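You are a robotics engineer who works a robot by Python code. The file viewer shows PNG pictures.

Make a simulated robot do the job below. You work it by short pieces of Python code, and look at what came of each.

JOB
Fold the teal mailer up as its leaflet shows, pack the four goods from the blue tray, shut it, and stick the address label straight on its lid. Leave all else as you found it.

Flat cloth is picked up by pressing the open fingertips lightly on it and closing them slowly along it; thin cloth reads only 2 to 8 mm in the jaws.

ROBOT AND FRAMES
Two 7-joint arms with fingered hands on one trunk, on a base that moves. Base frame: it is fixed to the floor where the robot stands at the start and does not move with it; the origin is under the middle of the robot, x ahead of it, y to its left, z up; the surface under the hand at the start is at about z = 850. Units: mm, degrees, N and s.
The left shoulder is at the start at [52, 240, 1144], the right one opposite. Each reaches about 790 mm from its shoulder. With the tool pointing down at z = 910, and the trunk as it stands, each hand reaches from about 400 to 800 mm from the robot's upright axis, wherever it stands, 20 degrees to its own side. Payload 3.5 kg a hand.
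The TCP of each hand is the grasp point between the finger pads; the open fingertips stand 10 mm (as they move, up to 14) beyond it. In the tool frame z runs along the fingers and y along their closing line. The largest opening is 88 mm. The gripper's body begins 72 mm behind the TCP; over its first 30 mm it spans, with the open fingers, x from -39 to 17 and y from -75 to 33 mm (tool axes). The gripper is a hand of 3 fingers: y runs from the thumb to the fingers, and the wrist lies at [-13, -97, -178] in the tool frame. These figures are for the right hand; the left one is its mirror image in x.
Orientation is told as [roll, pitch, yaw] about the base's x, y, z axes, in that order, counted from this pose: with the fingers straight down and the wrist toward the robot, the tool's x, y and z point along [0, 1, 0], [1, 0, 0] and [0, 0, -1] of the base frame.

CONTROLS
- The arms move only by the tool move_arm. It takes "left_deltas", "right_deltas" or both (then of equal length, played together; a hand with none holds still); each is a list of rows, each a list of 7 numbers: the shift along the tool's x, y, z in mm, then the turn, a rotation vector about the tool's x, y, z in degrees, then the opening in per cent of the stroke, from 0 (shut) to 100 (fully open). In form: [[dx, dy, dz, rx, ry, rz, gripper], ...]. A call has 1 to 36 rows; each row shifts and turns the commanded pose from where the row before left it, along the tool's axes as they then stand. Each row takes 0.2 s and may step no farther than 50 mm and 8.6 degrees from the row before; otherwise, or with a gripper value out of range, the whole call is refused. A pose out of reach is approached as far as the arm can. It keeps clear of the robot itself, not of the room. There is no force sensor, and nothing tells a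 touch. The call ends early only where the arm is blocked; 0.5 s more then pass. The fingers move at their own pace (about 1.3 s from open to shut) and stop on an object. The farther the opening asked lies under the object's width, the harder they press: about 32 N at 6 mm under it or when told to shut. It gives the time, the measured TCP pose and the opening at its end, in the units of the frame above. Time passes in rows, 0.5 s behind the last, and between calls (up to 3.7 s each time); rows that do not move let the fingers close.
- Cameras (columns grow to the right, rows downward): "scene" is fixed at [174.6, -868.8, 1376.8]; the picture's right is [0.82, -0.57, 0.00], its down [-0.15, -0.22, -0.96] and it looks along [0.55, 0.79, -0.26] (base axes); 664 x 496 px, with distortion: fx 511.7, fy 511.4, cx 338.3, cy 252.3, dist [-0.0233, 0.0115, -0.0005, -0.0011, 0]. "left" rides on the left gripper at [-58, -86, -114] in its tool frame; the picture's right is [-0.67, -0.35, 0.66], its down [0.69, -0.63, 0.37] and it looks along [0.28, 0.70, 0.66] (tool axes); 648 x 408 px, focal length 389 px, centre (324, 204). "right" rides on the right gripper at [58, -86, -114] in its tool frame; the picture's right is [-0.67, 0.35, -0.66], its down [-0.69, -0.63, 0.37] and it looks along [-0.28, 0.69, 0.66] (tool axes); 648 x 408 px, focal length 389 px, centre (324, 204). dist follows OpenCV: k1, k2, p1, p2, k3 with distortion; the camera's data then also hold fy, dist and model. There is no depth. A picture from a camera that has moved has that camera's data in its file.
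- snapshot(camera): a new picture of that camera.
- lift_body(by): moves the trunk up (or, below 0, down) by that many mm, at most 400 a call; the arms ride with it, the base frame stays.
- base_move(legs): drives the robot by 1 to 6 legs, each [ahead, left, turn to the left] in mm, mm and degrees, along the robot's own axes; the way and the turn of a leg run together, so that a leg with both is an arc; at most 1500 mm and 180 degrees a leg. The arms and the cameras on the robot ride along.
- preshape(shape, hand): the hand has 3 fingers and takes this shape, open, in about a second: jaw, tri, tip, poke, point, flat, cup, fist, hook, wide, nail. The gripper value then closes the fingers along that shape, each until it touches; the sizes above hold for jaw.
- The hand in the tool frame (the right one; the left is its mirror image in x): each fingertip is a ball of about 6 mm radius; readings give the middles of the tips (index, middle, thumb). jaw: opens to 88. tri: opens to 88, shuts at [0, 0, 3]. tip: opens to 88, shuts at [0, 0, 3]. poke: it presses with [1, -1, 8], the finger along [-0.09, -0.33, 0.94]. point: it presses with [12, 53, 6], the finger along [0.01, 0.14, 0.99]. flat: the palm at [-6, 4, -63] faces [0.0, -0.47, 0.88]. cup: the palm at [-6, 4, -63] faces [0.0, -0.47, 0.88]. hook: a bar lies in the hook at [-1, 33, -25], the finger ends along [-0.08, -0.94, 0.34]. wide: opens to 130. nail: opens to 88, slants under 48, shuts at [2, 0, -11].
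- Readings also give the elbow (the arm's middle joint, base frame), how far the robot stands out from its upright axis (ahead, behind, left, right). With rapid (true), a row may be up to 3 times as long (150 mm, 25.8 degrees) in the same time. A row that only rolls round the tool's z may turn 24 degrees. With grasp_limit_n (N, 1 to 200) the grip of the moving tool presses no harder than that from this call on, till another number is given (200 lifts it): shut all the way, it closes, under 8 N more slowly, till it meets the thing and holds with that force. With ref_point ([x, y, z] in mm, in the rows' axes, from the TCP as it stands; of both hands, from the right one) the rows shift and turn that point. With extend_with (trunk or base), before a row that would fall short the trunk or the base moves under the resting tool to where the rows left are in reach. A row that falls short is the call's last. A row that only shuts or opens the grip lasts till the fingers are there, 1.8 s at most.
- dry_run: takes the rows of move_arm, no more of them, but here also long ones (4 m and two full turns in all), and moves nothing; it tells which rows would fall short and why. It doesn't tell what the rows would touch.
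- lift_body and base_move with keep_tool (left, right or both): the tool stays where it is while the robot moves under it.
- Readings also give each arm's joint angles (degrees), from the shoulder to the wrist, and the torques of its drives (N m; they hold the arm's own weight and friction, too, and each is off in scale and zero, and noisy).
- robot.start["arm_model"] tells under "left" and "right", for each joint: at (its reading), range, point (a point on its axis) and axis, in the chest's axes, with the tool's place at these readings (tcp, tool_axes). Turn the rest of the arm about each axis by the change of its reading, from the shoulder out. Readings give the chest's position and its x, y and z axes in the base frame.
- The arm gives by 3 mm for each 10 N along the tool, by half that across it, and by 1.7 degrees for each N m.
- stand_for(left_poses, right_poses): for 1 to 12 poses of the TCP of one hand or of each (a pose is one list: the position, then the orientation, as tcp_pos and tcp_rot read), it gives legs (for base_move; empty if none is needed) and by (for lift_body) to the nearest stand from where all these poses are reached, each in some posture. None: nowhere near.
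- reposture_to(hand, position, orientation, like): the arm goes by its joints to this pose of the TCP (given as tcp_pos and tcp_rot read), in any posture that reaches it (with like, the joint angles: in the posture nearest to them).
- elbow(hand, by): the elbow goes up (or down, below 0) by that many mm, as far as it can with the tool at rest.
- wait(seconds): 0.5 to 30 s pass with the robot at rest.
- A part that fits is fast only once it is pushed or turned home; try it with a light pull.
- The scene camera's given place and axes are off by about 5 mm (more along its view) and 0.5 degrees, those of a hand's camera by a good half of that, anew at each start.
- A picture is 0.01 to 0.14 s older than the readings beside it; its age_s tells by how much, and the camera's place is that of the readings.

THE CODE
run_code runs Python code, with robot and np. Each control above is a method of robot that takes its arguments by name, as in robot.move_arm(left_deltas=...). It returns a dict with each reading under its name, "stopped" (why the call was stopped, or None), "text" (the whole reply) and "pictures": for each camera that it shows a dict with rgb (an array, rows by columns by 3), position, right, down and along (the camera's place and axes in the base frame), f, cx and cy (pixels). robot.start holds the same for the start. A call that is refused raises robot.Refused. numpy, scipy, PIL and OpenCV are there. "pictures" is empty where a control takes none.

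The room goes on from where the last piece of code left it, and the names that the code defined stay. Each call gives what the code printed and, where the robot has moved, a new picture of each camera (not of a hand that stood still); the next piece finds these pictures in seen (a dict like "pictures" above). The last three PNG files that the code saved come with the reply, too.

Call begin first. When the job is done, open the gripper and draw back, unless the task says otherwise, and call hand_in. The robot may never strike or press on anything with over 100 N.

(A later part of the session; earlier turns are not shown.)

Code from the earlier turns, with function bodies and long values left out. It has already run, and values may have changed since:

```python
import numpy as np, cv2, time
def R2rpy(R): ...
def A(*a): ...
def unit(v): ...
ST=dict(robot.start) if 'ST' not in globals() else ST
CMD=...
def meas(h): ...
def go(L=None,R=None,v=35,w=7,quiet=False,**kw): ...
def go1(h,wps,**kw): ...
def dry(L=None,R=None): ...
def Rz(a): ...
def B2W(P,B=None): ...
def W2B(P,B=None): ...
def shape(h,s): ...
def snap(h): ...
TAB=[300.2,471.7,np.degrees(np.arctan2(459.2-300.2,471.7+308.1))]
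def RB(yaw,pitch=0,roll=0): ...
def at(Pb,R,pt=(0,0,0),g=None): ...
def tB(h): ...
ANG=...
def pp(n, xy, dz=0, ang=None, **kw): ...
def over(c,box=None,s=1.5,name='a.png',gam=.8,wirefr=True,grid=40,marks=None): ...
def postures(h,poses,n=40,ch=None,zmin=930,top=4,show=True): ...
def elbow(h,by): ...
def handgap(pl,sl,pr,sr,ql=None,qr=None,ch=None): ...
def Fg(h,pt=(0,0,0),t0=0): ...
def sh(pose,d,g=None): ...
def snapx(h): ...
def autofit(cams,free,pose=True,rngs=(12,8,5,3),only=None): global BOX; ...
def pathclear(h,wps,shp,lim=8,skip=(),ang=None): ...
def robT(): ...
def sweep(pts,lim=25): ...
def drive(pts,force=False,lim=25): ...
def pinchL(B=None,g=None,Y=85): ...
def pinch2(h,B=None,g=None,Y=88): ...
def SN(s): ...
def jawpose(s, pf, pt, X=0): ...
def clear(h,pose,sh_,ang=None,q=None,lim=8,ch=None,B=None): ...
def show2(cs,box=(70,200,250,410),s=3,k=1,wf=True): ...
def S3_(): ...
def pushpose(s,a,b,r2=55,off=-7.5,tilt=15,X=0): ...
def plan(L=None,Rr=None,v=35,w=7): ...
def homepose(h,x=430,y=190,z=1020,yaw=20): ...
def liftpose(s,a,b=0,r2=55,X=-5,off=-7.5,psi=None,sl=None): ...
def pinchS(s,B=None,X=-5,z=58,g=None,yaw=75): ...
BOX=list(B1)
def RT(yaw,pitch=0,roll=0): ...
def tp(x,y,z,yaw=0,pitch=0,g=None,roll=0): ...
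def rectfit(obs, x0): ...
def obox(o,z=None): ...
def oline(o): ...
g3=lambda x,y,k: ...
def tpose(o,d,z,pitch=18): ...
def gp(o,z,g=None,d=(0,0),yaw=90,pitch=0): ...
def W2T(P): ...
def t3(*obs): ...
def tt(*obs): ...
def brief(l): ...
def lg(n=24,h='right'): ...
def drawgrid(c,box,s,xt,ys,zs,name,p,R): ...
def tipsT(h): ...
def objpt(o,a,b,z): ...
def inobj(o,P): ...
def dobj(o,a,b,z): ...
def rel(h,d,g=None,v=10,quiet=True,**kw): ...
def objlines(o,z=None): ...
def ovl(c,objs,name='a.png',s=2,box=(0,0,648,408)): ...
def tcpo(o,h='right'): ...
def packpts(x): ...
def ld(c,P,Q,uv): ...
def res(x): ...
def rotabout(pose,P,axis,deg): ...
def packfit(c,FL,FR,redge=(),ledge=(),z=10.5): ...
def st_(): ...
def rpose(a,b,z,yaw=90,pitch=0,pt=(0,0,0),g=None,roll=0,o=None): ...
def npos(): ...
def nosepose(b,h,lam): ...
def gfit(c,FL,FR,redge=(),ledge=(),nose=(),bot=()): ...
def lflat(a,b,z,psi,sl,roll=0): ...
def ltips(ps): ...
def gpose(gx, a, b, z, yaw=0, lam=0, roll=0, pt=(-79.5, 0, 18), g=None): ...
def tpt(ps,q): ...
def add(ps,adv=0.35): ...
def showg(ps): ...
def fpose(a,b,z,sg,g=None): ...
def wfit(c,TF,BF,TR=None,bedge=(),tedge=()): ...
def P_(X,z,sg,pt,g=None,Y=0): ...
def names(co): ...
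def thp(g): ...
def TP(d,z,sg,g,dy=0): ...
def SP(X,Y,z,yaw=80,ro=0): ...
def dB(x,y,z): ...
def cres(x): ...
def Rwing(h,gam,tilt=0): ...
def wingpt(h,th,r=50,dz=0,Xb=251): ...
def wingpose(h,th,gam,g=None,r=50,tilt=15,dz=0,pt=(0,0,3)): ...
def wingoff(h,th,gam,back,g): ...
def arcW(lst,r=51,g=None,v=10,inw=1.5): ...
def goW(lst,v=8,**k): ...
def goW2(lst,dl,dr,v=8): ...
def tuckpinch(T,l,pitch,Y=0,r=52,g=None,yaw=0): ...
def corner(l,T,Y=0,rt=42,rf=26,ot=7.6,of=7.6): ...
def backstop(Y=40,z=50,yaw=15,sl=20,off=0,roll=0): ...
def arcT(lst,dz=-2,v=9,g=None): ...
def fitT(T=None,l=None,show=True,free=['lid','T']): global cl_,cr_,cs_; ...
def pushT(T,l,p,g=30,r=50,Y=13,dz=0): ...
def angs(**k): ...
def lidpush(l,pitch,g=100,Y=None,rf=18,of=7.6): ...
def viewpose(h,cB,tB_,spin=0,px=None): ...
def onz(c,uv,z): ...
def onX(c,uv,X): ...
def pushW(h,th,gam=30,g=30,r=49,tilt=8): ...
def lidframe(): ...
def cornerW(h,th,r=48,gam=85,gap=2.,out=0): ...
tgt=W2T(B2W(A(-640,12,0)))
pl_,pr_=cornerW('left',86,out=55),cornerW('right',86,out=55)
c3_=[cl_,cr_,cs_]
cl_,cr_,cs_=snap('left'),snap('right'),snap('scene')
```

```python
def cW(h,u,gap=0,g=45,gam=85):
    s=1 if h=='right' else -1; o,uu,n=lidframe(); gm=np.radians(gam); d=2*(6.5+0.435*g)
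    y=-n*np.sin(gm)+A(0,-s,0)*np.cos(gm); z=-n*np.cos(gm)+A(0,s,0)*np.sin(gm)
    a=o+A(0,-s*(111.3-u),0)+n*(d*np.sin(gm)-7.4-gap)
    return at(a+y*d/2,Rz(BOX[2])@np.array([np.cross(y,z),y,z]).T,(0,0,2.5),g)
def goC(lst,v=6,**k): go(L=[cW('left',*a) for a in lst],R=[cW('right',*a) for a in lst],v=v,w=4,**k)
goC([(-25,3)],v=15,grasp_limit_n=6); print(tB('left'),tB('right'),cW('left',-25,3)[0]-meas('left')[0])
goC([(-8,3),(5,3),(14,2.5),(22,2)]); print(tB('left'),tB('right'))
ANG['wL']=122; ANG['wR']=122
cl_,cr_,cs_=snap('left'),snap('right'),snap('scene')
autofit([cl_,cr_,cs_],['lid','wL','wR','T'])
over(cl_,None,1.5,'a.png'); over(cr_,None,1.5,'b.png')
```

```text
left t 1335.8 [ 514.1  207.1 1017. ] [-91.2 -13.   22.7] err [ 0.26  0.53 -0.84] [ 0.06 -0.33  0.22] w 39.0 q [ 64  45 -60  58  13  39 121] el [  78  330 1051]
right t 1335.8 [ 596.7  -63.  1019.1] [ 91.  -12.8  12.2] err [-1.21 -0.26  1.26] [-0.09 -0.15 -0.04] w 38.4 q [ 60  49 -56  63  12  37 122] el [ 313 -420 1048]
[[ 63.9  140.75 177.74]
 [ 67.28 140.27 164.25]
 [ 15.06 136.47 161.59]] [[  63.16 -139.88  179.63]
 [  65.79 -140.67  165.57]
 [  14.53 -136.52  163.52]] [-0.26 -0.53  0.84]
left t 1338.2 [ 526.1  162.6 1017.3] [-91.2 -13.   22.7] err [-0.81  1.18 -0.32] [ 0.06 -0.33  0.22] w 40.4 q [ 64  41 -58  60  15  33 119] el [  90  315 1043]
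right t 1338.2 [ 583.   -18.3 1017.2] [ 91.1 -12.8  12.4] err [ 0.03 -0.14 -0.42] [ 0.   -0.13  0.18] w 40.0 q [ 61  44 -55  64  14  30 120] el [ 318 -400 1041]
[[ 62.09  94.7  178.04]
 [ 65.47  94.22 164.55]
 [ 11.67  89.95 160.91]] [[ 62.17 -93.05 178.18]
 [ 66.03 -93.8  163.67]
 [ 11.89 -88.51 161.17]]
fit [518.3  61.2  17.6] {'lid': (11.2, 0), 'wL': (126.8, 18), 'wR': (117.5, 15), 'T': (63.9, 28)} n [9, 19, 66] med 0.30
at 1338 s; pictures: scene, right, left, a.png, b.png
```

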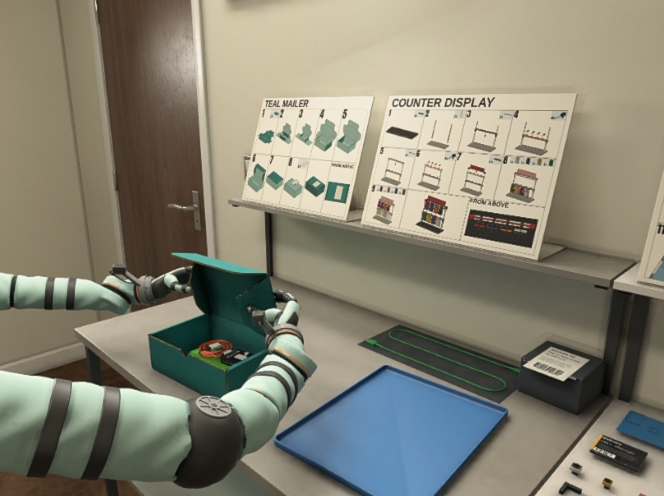

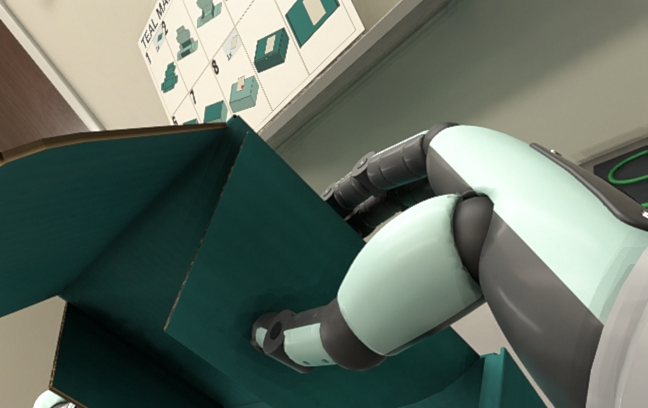

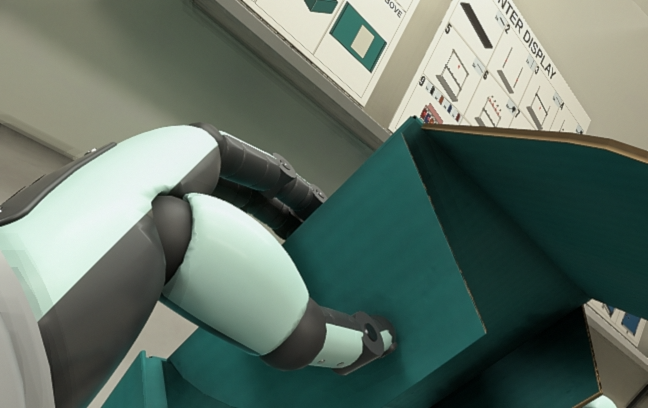

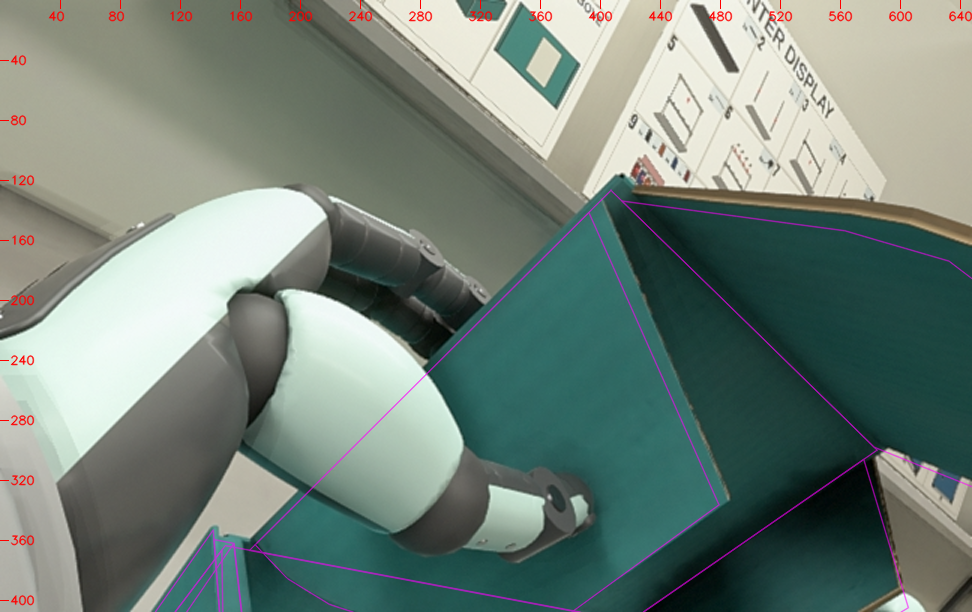

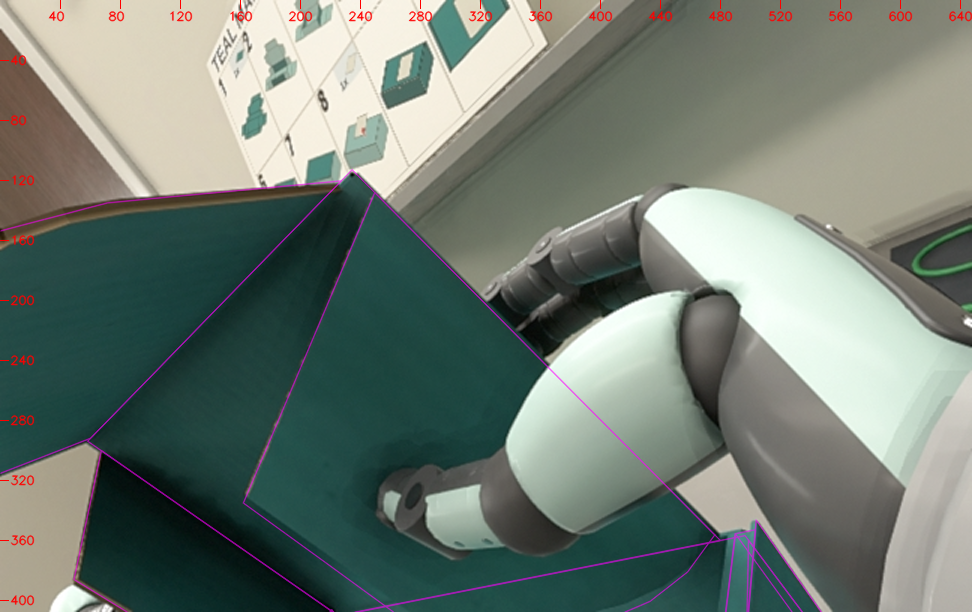

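```python
go(L=[sh(CMD['left'],(1,-7,0))],R=[sh(CMD['right'],(1,7,0))],v=4,quiet=True); print(tB('left'),tB('right'))
ANG['wL']=133; ANG['wR']=124
cl_,cr_,cs_=snap('left'),snap('right'),snap('scene')
autofit([cl_,cr_,cs_],['lid','wL','wR','T'])
go(L=[sh(CMD['left'],(0,20,0)),sh(CMD['left'],(0,45,0)),pl_],R=[sh(CMD['right'],(0,-20,0)),sh(CMD['right'],(0,-45,0)),pr_],v=8)
ANG['wL']=94; ANG['wR']=88
cl_,cr_,cs_=snap('left'),snap('right'),snap('scene')
autofit([cl_,cr_,cs_],['lid','wL','wR','T','B'])
```

```text
[[ 63.45  85.86 178.74]
 [ 66.83  85.36 165.25]
 [ 13.01  81.37 161.61]] [[ 61.48 -90.7  179.08]
 [ 65.33 -91.46 164.57]
 [ 11.21 -85.98 162.07]]
fit [519.2  62.   17.3] {'lid': (9.9, 0), 'wL': (131.3, 17), 'wR': (122.8, 12), 'T': (62.7, 34)} n [14, 18, 63] med 0.31
left t 1342.4 [ 495.9  243.5 1015.9] [-91.2 -12.8  23.7] err [-1.35 -0.59 -1.05] [-0.08  0.05  0.07] w 43.2 q [ 62  49 -60  58  12  43 121] el [  59  343 1058]
right t 1342.4 [ 613.6 -102.3 1017.9] [ 91.  -12.8  13.2] err [ 0.9  -1.18  0.95] [-0.16  0.04 -0.2 ] w 43.6 q [ 62  51 -60  56   9  47 123] el [ 315 -430 1061]
fit [519.8  60.6  17.5] {'lid': (8.3, 0), 'wL': (97.1, 21), 'wR': (89.4, 19), 'T': (64.2, 30), 'B': (94.0, 0)} n [15, 14, 73] med 0.26
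at 1342 s; pictures: scene, right, left
```

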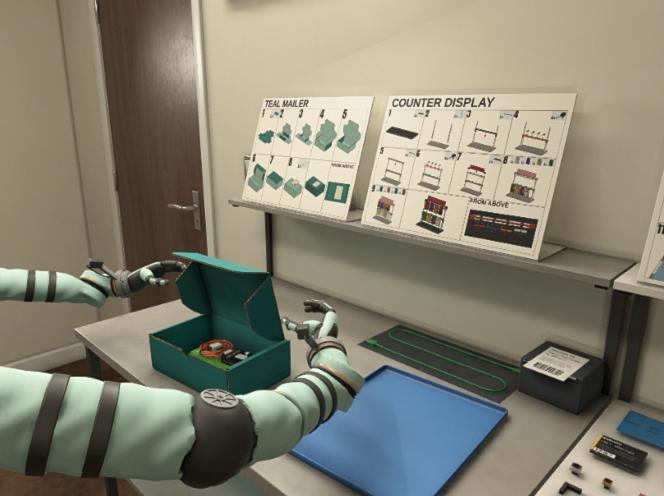

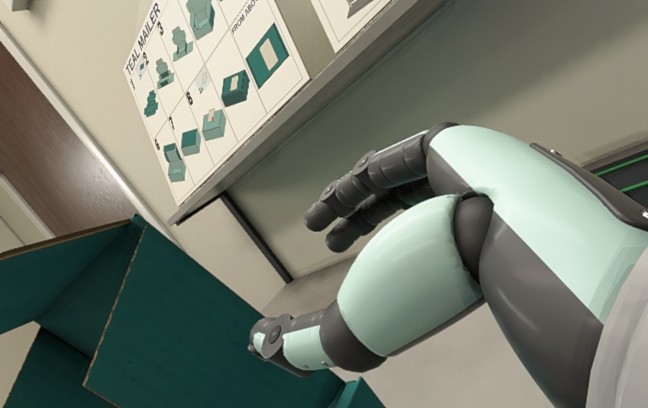

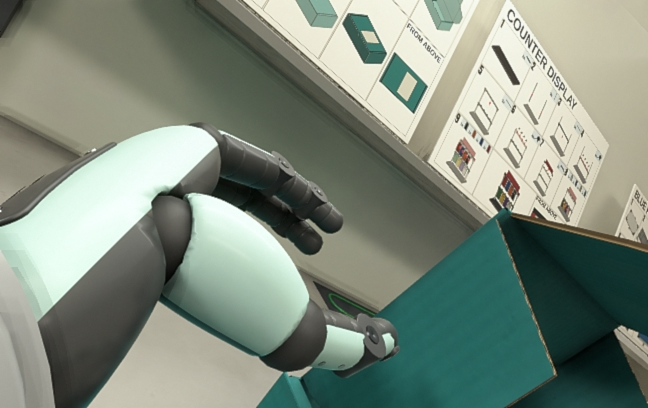

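```python
bl_=at((-60,225,212),Rwing('left',35,8),g=35); br_=at((-60,-225,212),Rwing('right',35,8),g=35)
go(L=[sh(pl_,(-20,40,10)),bl_],R=[sh(pr_,(-20,-40,10)),br_],v=25,grasp_limit_n=200)
vL=viewpose('left',(-200,110,185),(30,113,105),0,(498,200)); vR=viewpose('right',(-200,-110,185),(30,-113,105),0,(150,200))
print(pathclear('left',[vL],35),pathclear('right',[vR],35),handgap(vL,35,vR,35)); print(dry([vL],[vR]))
```

```text
left t 1344.9 [ 392.8  255.5 1059.9] [-82.2   0.1  72.6] err [-2.17 -1.71 -2.1 ] [-0.16 -0.16  0.11] w 29.5 q [ 27  24  -6 122  14 -68 133] el [-31 257 896]
right t 1344.9 [ 529.  -172.5 1062.3] [ 82.   -0.1 -37.4] err [-1.22 -0.51  0.3 ] [-0.06 -0.08  0.11] w 29.5 q [ 25  28  -5 124  15 -69 136] el [ 190 -425  902]
({}, 'margin 23') ({}, 'margin 20') (173, 'cam', 'cam')
every row is in reach
left fingertips at the last pose, as now bent (base frame): [[425.0, 208.0, 1015.0], [421.0, 222.0, 1013.0], [393.0, 201.0, 986.0]]
right fingertips at the last pose, as now bent (base frame): [[526.0, -117.0, 1015.0], [529.0, -130.0, 1015.0], [495.0, -130.0, 987.0]]
at 1345 s; pictures: scene, right, left
```

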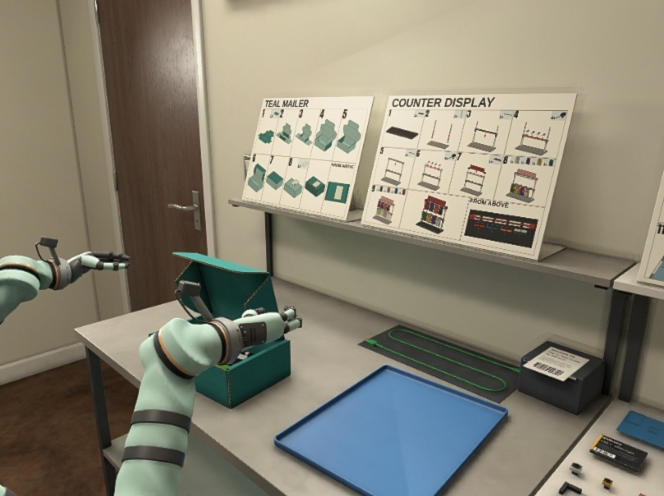

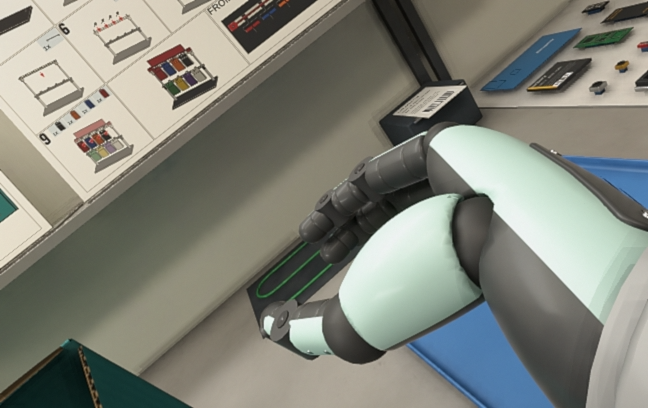

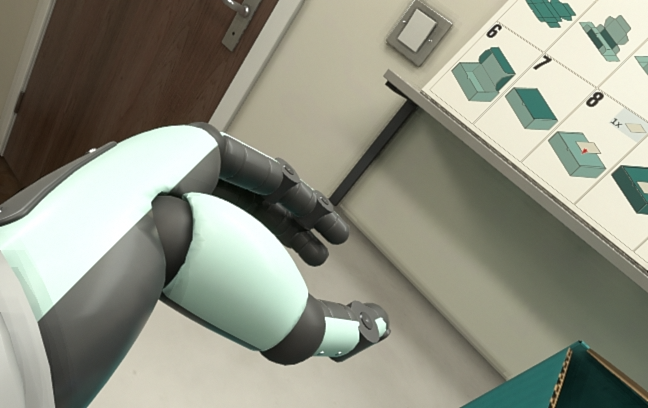

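```python
go(L=[vL],R=[vR],v=30)
ANG['wL']=91; ANG['wR']=90; ANG['B']=89; ANG['lid']=14
cl_,cr_,cs_=snap('left'),snap('right'),snap('scene')
autofit([cl_,cr_,cs_],['lid','wL','wR','T','B','F'])
over(cl_,(318,20,618,408),2.5,'a.png'); over(cr_,(30,20,330,408),2.5,'b.png')
```

```text
left t 1347.9 [ 406.2  206.4 1004.4] [ -1.8 -40.9  21.2] err [-1.04 -1.15  0.74] [0.12 0.06 0.06] w 30.0 q [ 45  44 -37 120  18 -86  90] el [ 20 334 986]
right t 1347.9 [ 509.7 -125.  1003.2] [  1.8 -41.   13.5] err [-0.5  -0.18  0.02] [-0.2  -0.08 -0.25] w 29.7 q [ 42  47 -35 123  19 -88  92] el [ 268 -457  991]
fit [519.5  59.9  17.7] {'lid': (15.8, 0), 'wL': (87.4, 15), 'wR': (94.1, 19), 'T': (64.4, 26), 'B': (87.6, 0), 'F': (85.9, 8)} n [6, 11, 65] med 0.22
at 1348 s; pictures: scene, right, left, a.png, b.png
```

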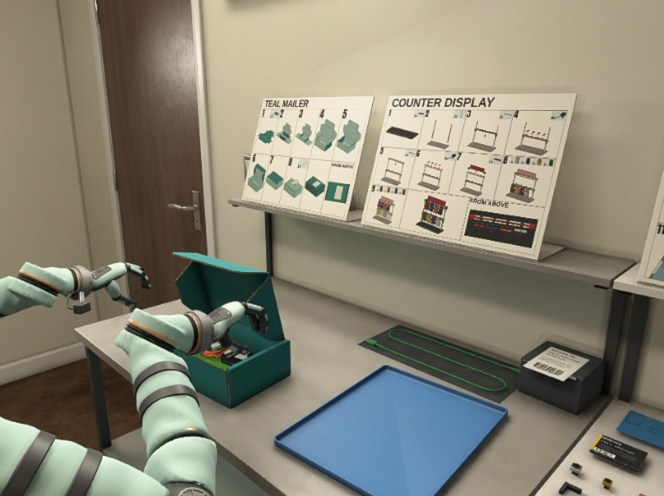

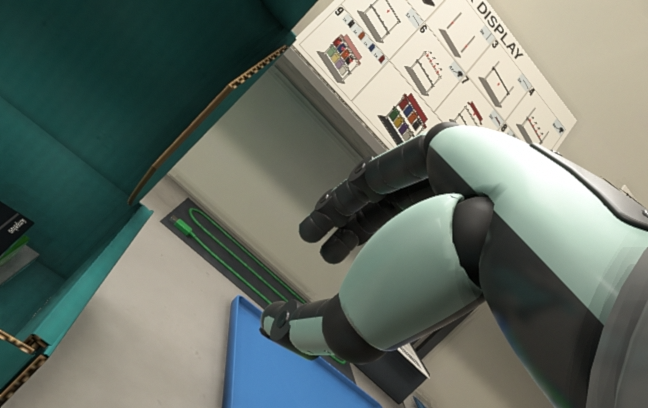

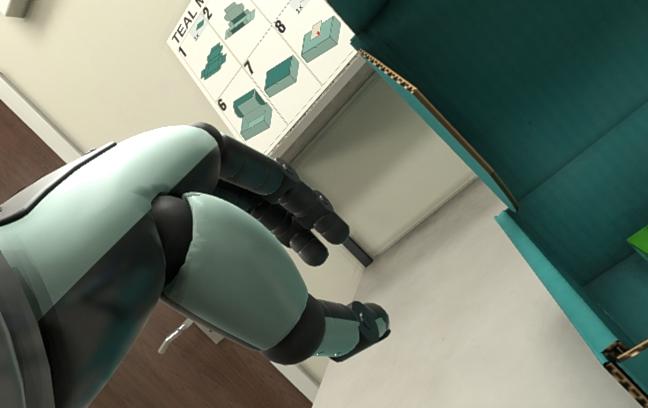

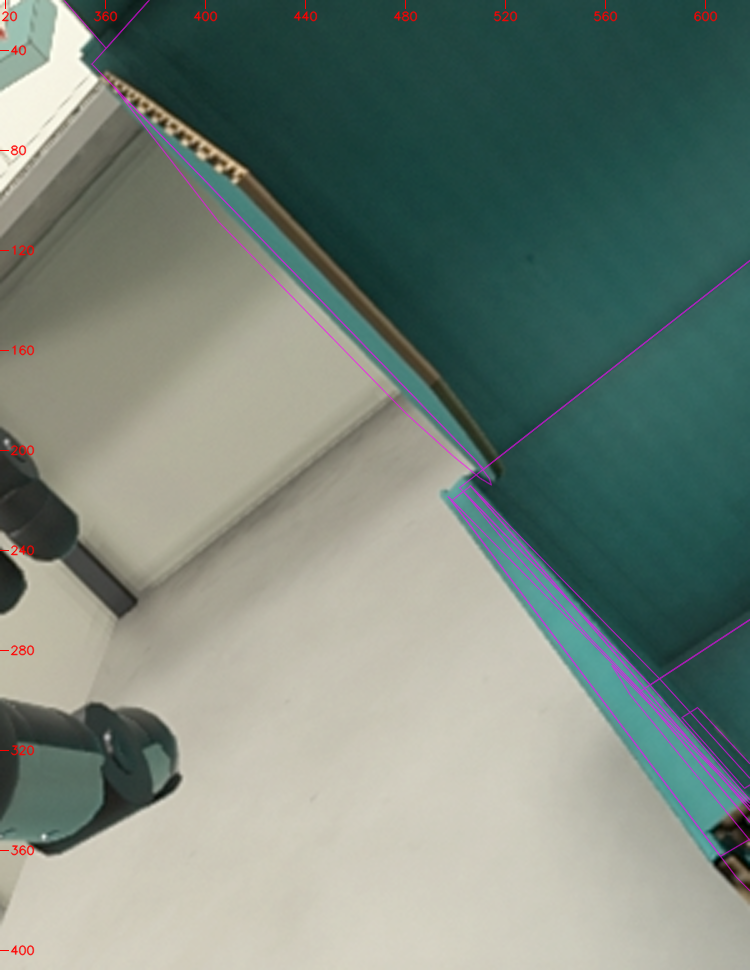

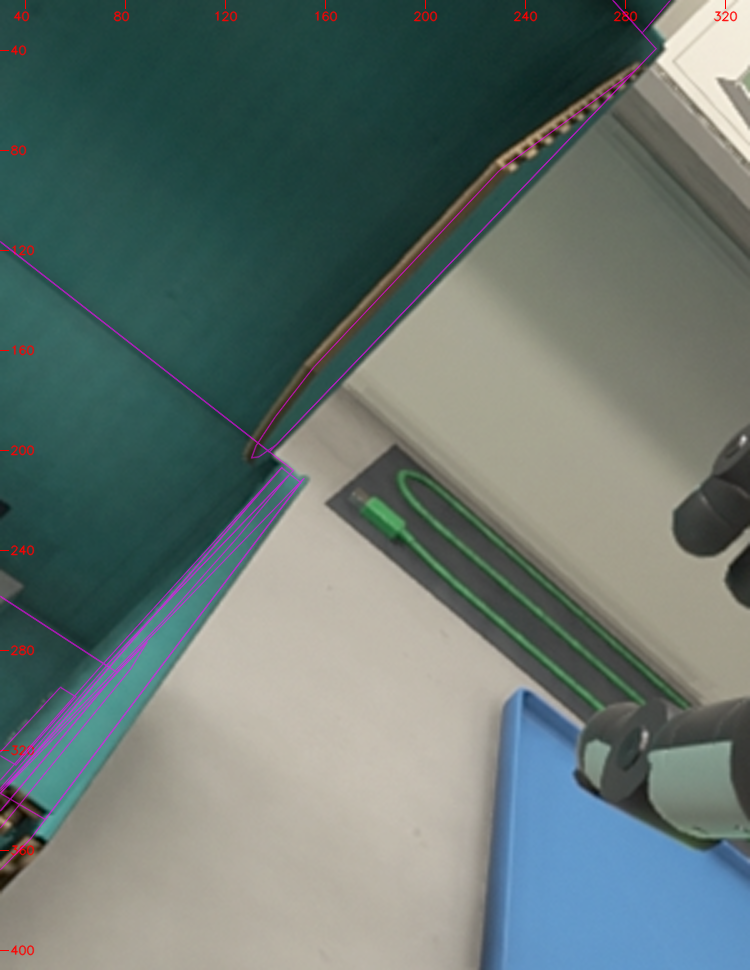

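```python
ANG['wL']=95
hr=homepose('right',440,250,1090,30); hl=homepose('left',420,250,1090,30); hr[2]=hl[2]=35
print(pathclear('right',[hr],35), pathclear('left',[hl],35))
go(L=[hl],R=[hr])
tgt=W2T(B2W(A(-480,340,0))); hd=BOX[2]-TAB[2]-36.5; print(tgt,hd)
drive([(-540,-500,hd),(-540,tgt[1],hd),(tgt[0],tgt[1],hd)])
cams=[snap('left'),snap('right'),snap('scene')]
autofit(cams,['lid','T','wL','wR','B','F']); print(ST['left_elbow'],ST['right_elbow'])
```

```text
({}, 'margin 14') ({}, 'margin 12')
left t 1349.9 [ 222.5  240.6 1092.3] [  0.   -0.2 -11.3] err [-1.03 -1.51  2.3 ] [-0.04 -0.2  -0.1 ] w 30.0 q [ 51  89 -16 128 117 -87  52] el [-107  415 1181]
right t 1349.9 [ 402.3 -225.2 1090.4] [-0.4 -0.1 48.7] err [-1.29 -0.43  0.4 ] [-0.19 -0.37 -0.1 ] w 29.8 q [ 55  84 -21 125 115 -89  52] el [ 247 -560 1172]
[-381.41 -161.24    0.  ] -30.28334821932725
robot (table) [-382.86 -157.89  -31.02] [496.0, 251.0, 589.0, 583.0]
fit [518.3  59.9  17.7] {'lid': (11.4, 0), 'T': (63.4, 24), 'wL': (95.6, 21), 'wR': (92.1, 12), 'B': (91.6, 0), 'F': (86.7, 24)} n [25, 21, 73] med 0.26
[288.9, 679.2, 1179.1] [-29.8, -307.7, 1172.4]
at 1358 s; pictures: scene, right, left
```

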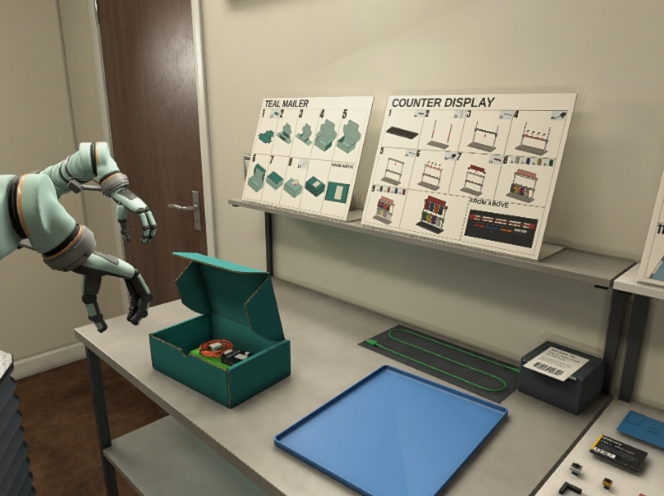

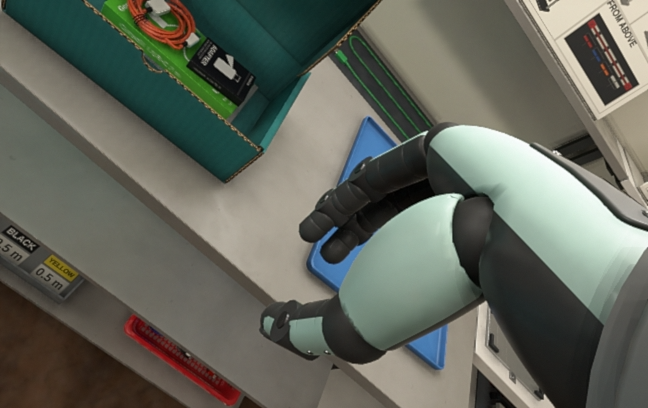

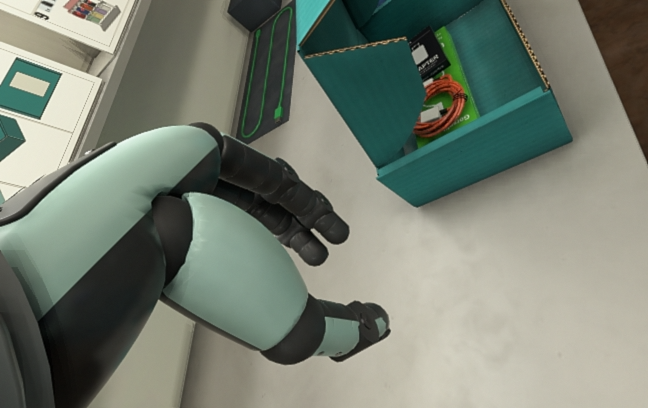

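```python
elbow('left',-140); shape('left','flat')
ANG['lid']+=ANG['B']-90; ANG['B']=90
b=backstop(38,63,17,28,roll=35)
wl_=[sh(b,(-20,220,100)),sh(b,(30,150,50))]
print(pathclear('left',wl_+[sh(b,(25,40,15)),sh(b,(15,0,0))],'flat'))
go1('left',wl_,v=30,quiet=True)
cL1=snap('left'); autofit(cams+[cL1],['lid','T','wL','wR','B','F']); over(cL1,None,1.5,'a.png')
b=backstop(38,63,17,28,roll=35)
go1('left',[sh(b,(25,40,15)),sh(b,(15,0,0))],v=20); print(tB('left'),pp('B',(78.7+63,38),-7.6))
```

```text
left t 1358.9 [ 440.7  338.3 1090.4] [ -0.2  -0.1 -49.1] err [-0.3 -0.4 -0.1] [0.08 0.07 0.1 ] w 30.0 q [  46   54    7  128  130 -142   78] el [ 345  588 1043]
({}, 'margin 7')
fit [517.8  59.1  17.3] {'lid': (11.4, 0), 'T': (60.9, 46), 'wL': (94.9, 33), 'wR': (90.5, 18), 'B': (91.8, 0), 'F': (87.3, 31)} n [25, 25, 75, 52] med 0.34
left t 1366.6 [555.8 155.  985.8] [-102.7   44.7  -48. ] err [ 0.9  -1.53 -0.19] [-0.03 -0.03  0.19] w 0.0 q [  51   26   -4   61  128 -100   91] el [346 456 976]
[[110.59  34.18  82.16]
 [100.14  37.14  64.51]
 [126.64  52.69 120.14]] [84.37 38.   64.6 ]
at 1367 s; pictures: scene, left, a.png
```

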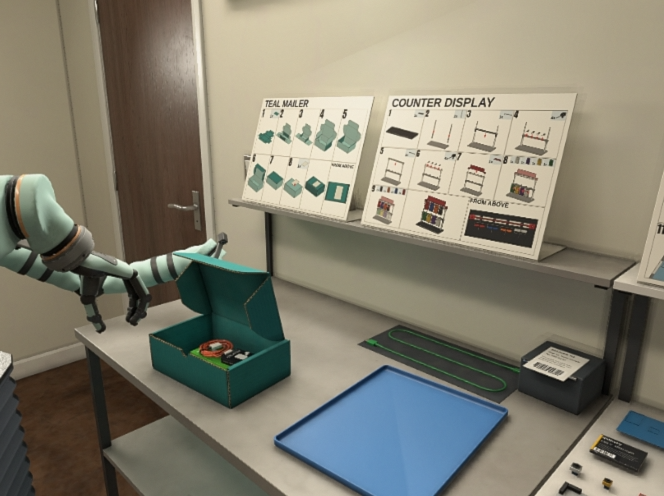

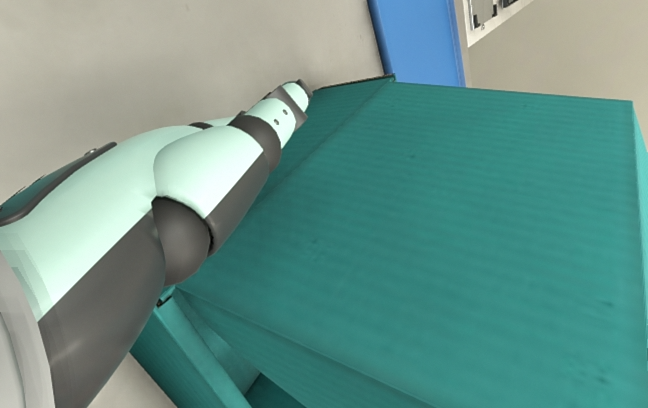

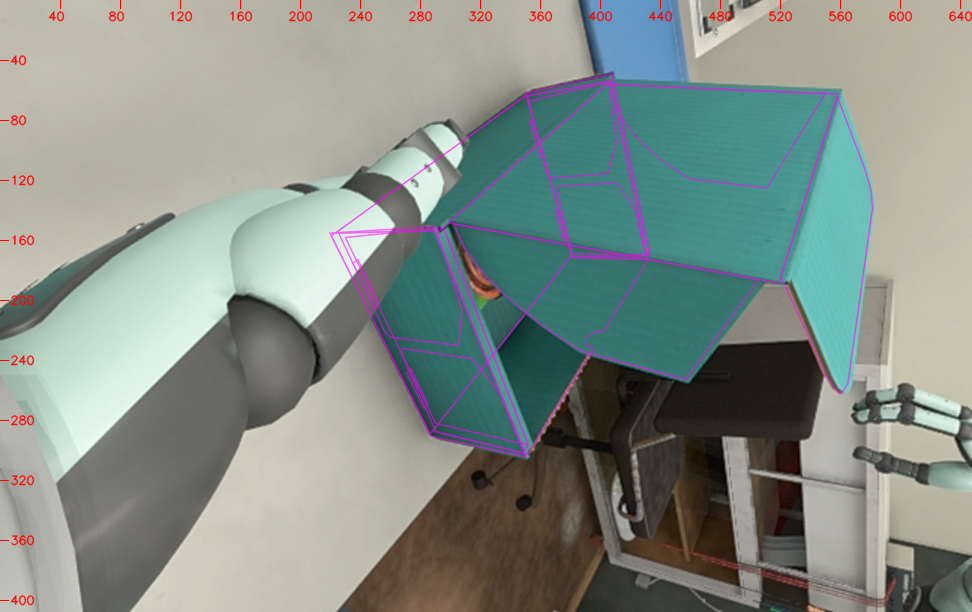

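```python
go1('left',[sh(b,(2.5,0,0))],v=6,quiet=True); print(tB('left'))
from scipy.optimize import brentq
YA=20
def closepose(al,T,gap=4,g=52,rt=45,pmax=8):
    l=180-ANG['B']-al; a=pp('T',(310.2+rt,YA),-7.6,T=T,lid=l); d=2*(6.5+0.435*g)
    o=pp('lid',(251,0),0,lid=l); n=unit(pp('lid',(251,0),-1,lid=l)-o)
    f=lambda p:(a+d*A(np.cos(np.radians(p)),0,-np.sin(np.radians(p)))-o)@n-7.6-gap
    p0=al-90
    try: p=brentq(f,p0-10,p0+85)
    except ValueError: p=pmax
    p=min(p,pmax)
    return at(a,RB(0,p),(0,-d/2,2.5),g)
PATH=[(77,62),(70,72),(60,79),(50,85),(42,92),(37,101),(32,107),(27,107),(22,106)]
for al,T in PATH:
    p=closepose(al,T); l=180-ANG['B']-al
    print(al,T,W2B(p[0],BOX).round(),R2rpy(p[1]).round(),'tip',pp('T',(382,0),-1.4,T=T,lid=l).round(1),clear('right',p,52,ang=angs(lid=l,T=T),lim=9))
print(pp('F',(-156.4,30),1.4))
postures('right',[closepose(*a)[:2] for a in PATH],top=3)
```

```text
[[ 98.12  33.65  82.9 ]
 [ 87.69  36.69  65.25]
 [114.15  51.99 120.97]]
77 62 [ 29.  20. 246.] [-0.  8. 17.] tip [-27.3   0.  248.9] ['thumb-T 1']
70 72 [  8.  20. 229.] [ 0.  7. 17.] tip [-48.1   0.  222.5] ['thumb-T 1', 'index-lid 3', 'index-T 4', 'middle-lid 3', 'middle-T 4']
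60 79 [-17.  20. 212.] [ 0. -9. 17.] tip [-68.9   0.  190.2] ['thumb-T 1', 'index-lid 3', 'index-T 4', 'middle-lid 3', 'middle-T 5']
50 85 [-38.  20. 191.] [  0. -23.  17.] tip [-82.2   0.  156.8] ['thumb-T 1', 'index-lid 3', 'index-T 4', 'middle-lid 3', 'middle-T 5']
42 92 [-50.  20. 171.] [  0. -35.  17.] tip [-85.2   0.  127.9] ['thumb-T 1', 'index-lid 3', 'index-T 4', 'middle-lid 3', 'middle-T 5']
37 101 [-53.  20. 156.] [ -0. -42.  17.] tip [-79.2   0.  107.7] ['thumb-T 1', 'index-lid 3', 'index-T 5', 'middle-lid 3', 'middle-T 9']
32 107 [-54.  20. 142.] [  0. -45.  17.] tip [-74.    0.   91.6] ['thumb-T 1', 'index-lid 3', 'index-T 7', 'middle-lid 3']
27 107 [-59.  20. 130.] [  0. -50.  17.] tip [-74.6   0.   78.4] ['thumb-T 1', 'index-lid 3', 'index-T 7', 'middle-lid 3']
22 106 [-64.  20. 118.] [  0. -56.  17.] tip [-75.2   0.   65.4] ['thumb-F 7', 'thumb-T 1', 'index-lid 3', 'index-T 7', 'middle-lid 3']
[-81.    30.    79.08]
right 12 [103.  24. -60.  58. 107. -93.  48.] m 25 [ 239.  -90. 1211.] -> [ 38.  38. -47. 116. -17. -35.  80.] [  51. -203.  946.]
right 1 [  97.   18.  -42.   58.   96. -106.   50.] m 25 [ 245.  -76. 1173.] -> [ 29.  28. -35. 116.   0. -30.  49.] [  29. -158.  902.]
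right 1 [  97.   18.  -42.   58.   96. -106.   50.] m 25 [ 246.  -76. 1173.] -> [ 29.  28. -35. 116.   0. -30.  49.] [  29. -157.  901.]
at 1368 s; pictures: scene, left
```

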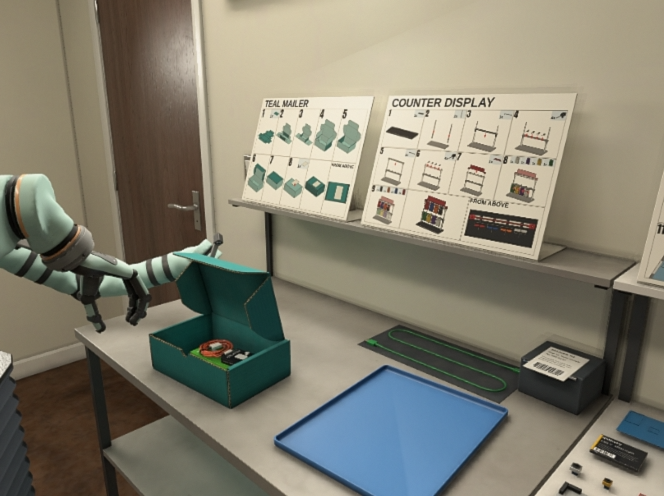

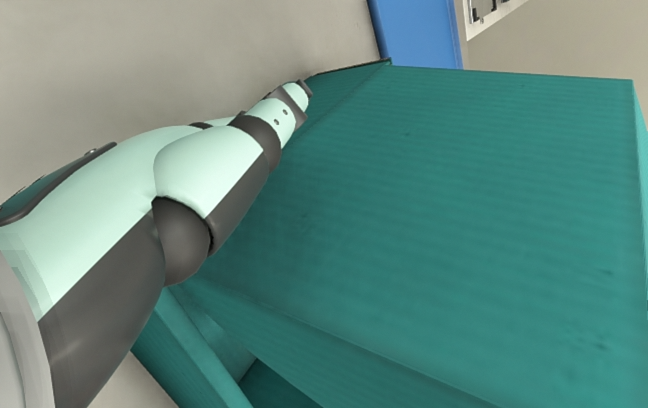

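```python
GC=62
for al,T in PATH:
    p=closepose(al,T,g=GC); l=180-ANG['B']-al
    print(al,T,W2B(p[0],BOX).round(),R2rpy(p[1]).round(),clear('right',p,GC,ang=angs(lid=l,T=T),lim=9))
p0=closepose(77,62,g=GC,rt=48)
w=[sh(p0,(-130,-40,50)),sh(p0,(-20,0,45)),sh(p0,(2,0,14))]; w[0][1]=RB(0,-5)
print(pathclear('right',w,GC)); go1('right',w,v=25)
print(tB('right'),pp('T',(310.2+48,YA),-7.6))
fitT(free=['lid','T','B'])
```

```text
77 62 [ 34.  20. 246.] [-0.  8. 17.] ['thumb-T 1']
70 72 [ 12.  20. 227.] [-0.  8. 17.] ['thumb-T 1']
60 79 [-12.  20. 204.] [ 0.  6. 17.] ['thumb-T 1', 'index-lid 3', 'middle-lid 3']
50 85 [-31.  20. 184.] [-0. -6. 17.] ['thumb-T 1', 'index-lid 3', 'middle-lid 3']
42 92 [-41.  20. 164.] [ -0. -16.  17.] ['thumb-T 1', 'index-lid 3', 'middle-lid 3']
37 101 [-43.  20. 149.] [  0. -22.  17.] ['thumb-T 1', 'index-lid 3', 'middle-lid 3']
32 107 [-44.  20. 136.] [ -0. -26.  17.] ['thumb-T 1', 'index-lid 3', 'middle-lid 3']
27 107 [-49.  20. 125.] [  0. -31.  17.] ['thumb-T 1', 'index-lid 3', 'middle-lid 3']
22 106 [-53.  20. 115.] [  0. -36.  17.] ['thumb-F 7', 'thumb-T 1', 'index-lid 3', 'middle-lid 3']
({}, 'margin 20')
right t 1371.9 [ 543.9   86.4 1110.4] [ 0.   7.9 17.5] err [ 0.67 -1.6  -0.1 ] [ 0.03 -0.1   0.21] w 29.8 q [ 102   22  -50   57  103 -101   49] el [ 240  -82 1202]
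[[ 53.69  22.55 254.8 ]
 [ 53.8    9.45 255.19]
 [ 10.79  17.49 261.26]] [ -2.87  20.   249.26]
fit [518.2  60.3  17.2] {'lid': (14.9, 0), 'T': (60.3, 27), 'B': (89.6, 0)} n [7, 5, 71] med 0.29
at 1372 s; pictures: scene, right, a.png, b.png
```

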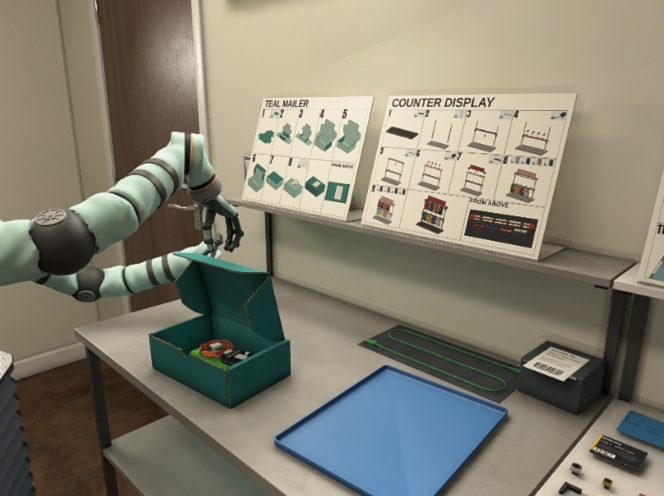

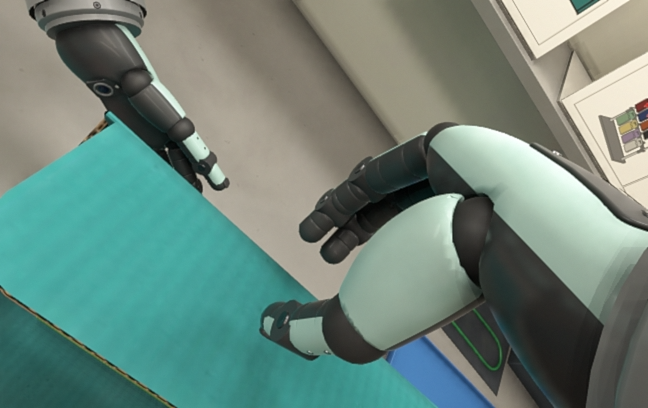

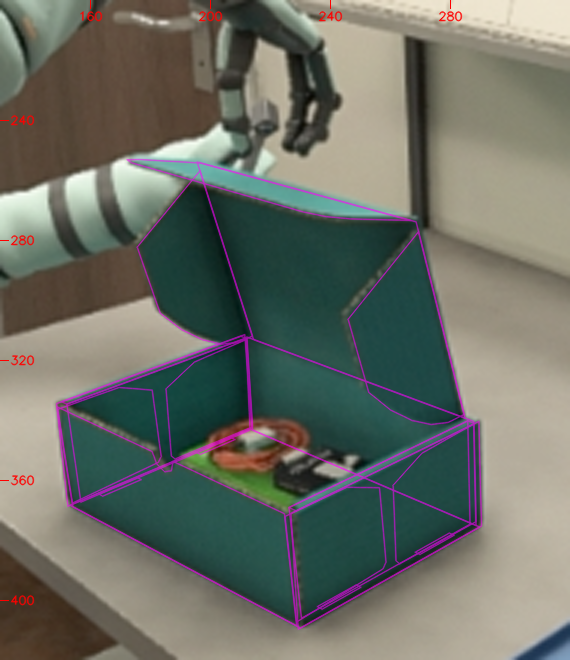

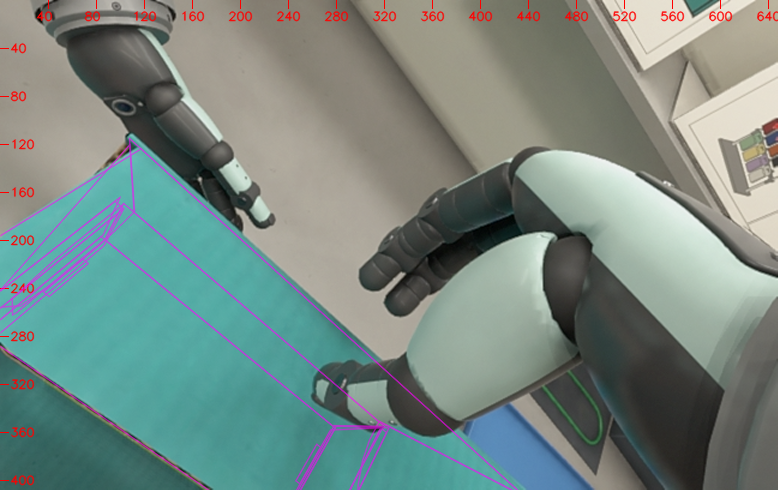

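```python
p0=closepose(75.5,61,g=GC,rt=48)
go1('right',[sh(p0,(2,0,12),GC)],quiet=True); go1('right',[[None,None,GC]],grasp_limit_n=8,quiet=True); print(tB('right'))
go1('right',[p0]+[closepose(al,T,g=GC,rt=rt) for al,T,rt in [(70,71,48),(65,75,47.5),(60,79,47),(55,82,46.5),(50,85,46)]],v=6,w=3)
print(tB('right'),Fg('right'),tB('left'))
fitT(84,40,free=['lid','T','B']); over(cl_,None,1.2,'c.png')
```

```text
[[ 64.5   23.1  250.86]
 [ 63.51   8.41 250.28]
 [ -3.44  18.06 259.17]]
right t 1377.2 [ 483.3   68.8 1035.6] [-0.3 -7.9 17.1] err [-1.44 -2.03  1.71] [-0.31 -0.   -0.13] w 54.5 q [ 79  36 -49 100  79 -87  62] el [ 189 -181 1109]
[[  3.07  23.72 187.95]
 [  2.34   9.02 187.23]
 [-64.29  18.62 178.63]] [-0.38  0.45  1.84] [[ 97.58  35.16  82.85]
 [ 87.1   38.16  65.22]
 [113.65  53.59 120.86]]
fit [518.1  60.7  17.3] {'lid': (42.2, 0), 'T': (79.2, 26), 'B': (90.5, 0)} n [8, 5, 64] med 0.29
at 1377 s; pictures: scene, right, a.png, b.png, c.png
```

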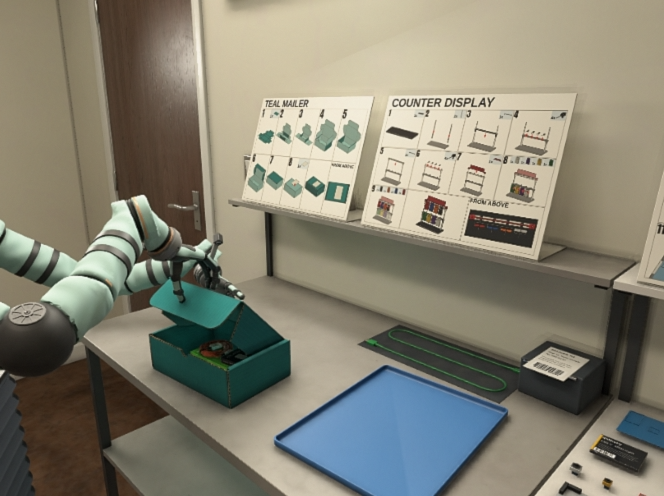

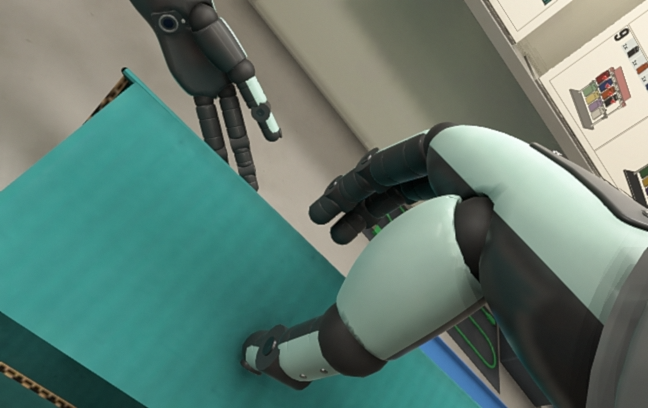

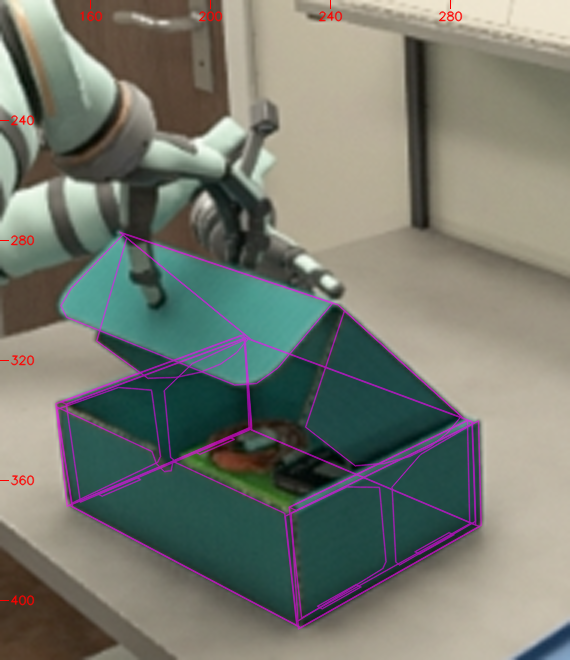

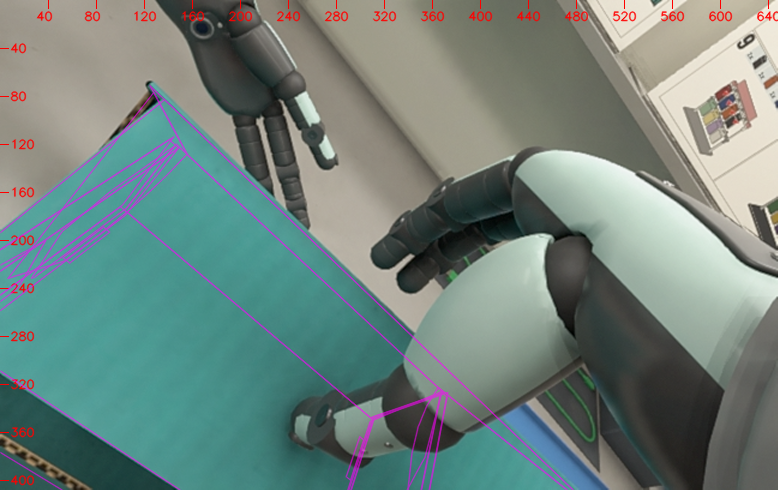

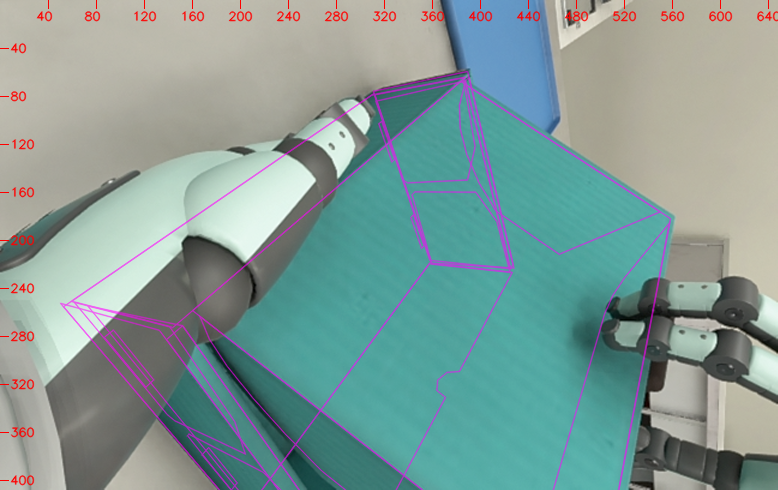

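```python
def thumbrel():
    o=pp('T',(310.2,0)); u=unit(pp('T',(360,0))-o); n=unit(pp('T',(310.2,0),-1)-o); t=tB('right')
    o2=pp('lid',(310.2,0)); u2=unit(pp('lid',(250,0))-o2); n2=unit(pp('lid',(310.2,0),-1)-o2)
    print('thumb r,off',((t[2]-o)@u).round(1),((t[2]-o)@n).round(1),'fingers rf,off',((t[:2]-o2)@u2).round(1),((t[:2]-o2)@n2).round(1),'alpha %.1f'%(180-ANG['B']-ANG['lid']),'tip',pp('T',(382,0),-1.4).round(1),'wall',pp('F',(-156.4,30),1.4).round(1))
thumbrel()
go1('right',[closepose(al,T,g=GC,rt=rt) for al,T,rt in [(46,88,44),(42,93,44),(39,98,43.5),(37,102,43)]],v=5,w=3)
print(Fg('right'),tB('left'))
fitT(97,54,free=['lid','T','B']); thumbrel()
```

```text
thumb r,off 39.4 8.6 fingers rf,off [23. 23.] [18.8 17.7] alpha 47.3 tip [-88.    0.  155.4] wall [-81.   30.   79.1]
right t 1379.7 [ 474.2   66.5 1000. ] [ -0.3 -18.6  17.5] err [-0.75 -1.63  1.05] [-0.27 -0.07  0.06] w 55.8 q [ 67  38 -48 110  60 -76  62] el [ 156 -201 1057]
[-4.84 -0.22  3.47] [[ 98.2   34.32  83.02]
 [ 89.02  36.6   65.52]
 [114.15  52.8  121.05]]
fit [522.1  60.   17.3] {'lid': (54.5, 0), 'T': (92.7, 24), 'B': (91.4, 0)} n [10, 7, 50] med 0.37
thumb r,off 39.0 6.4 fingers rf,off [36.5 36.5] [16.4 15.5] alpha 34.2 tip [-89.   0. 105.] wall [-81.   30.   79.1]
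at 1380 s; pictures: scene, right, a.png, b.png
```

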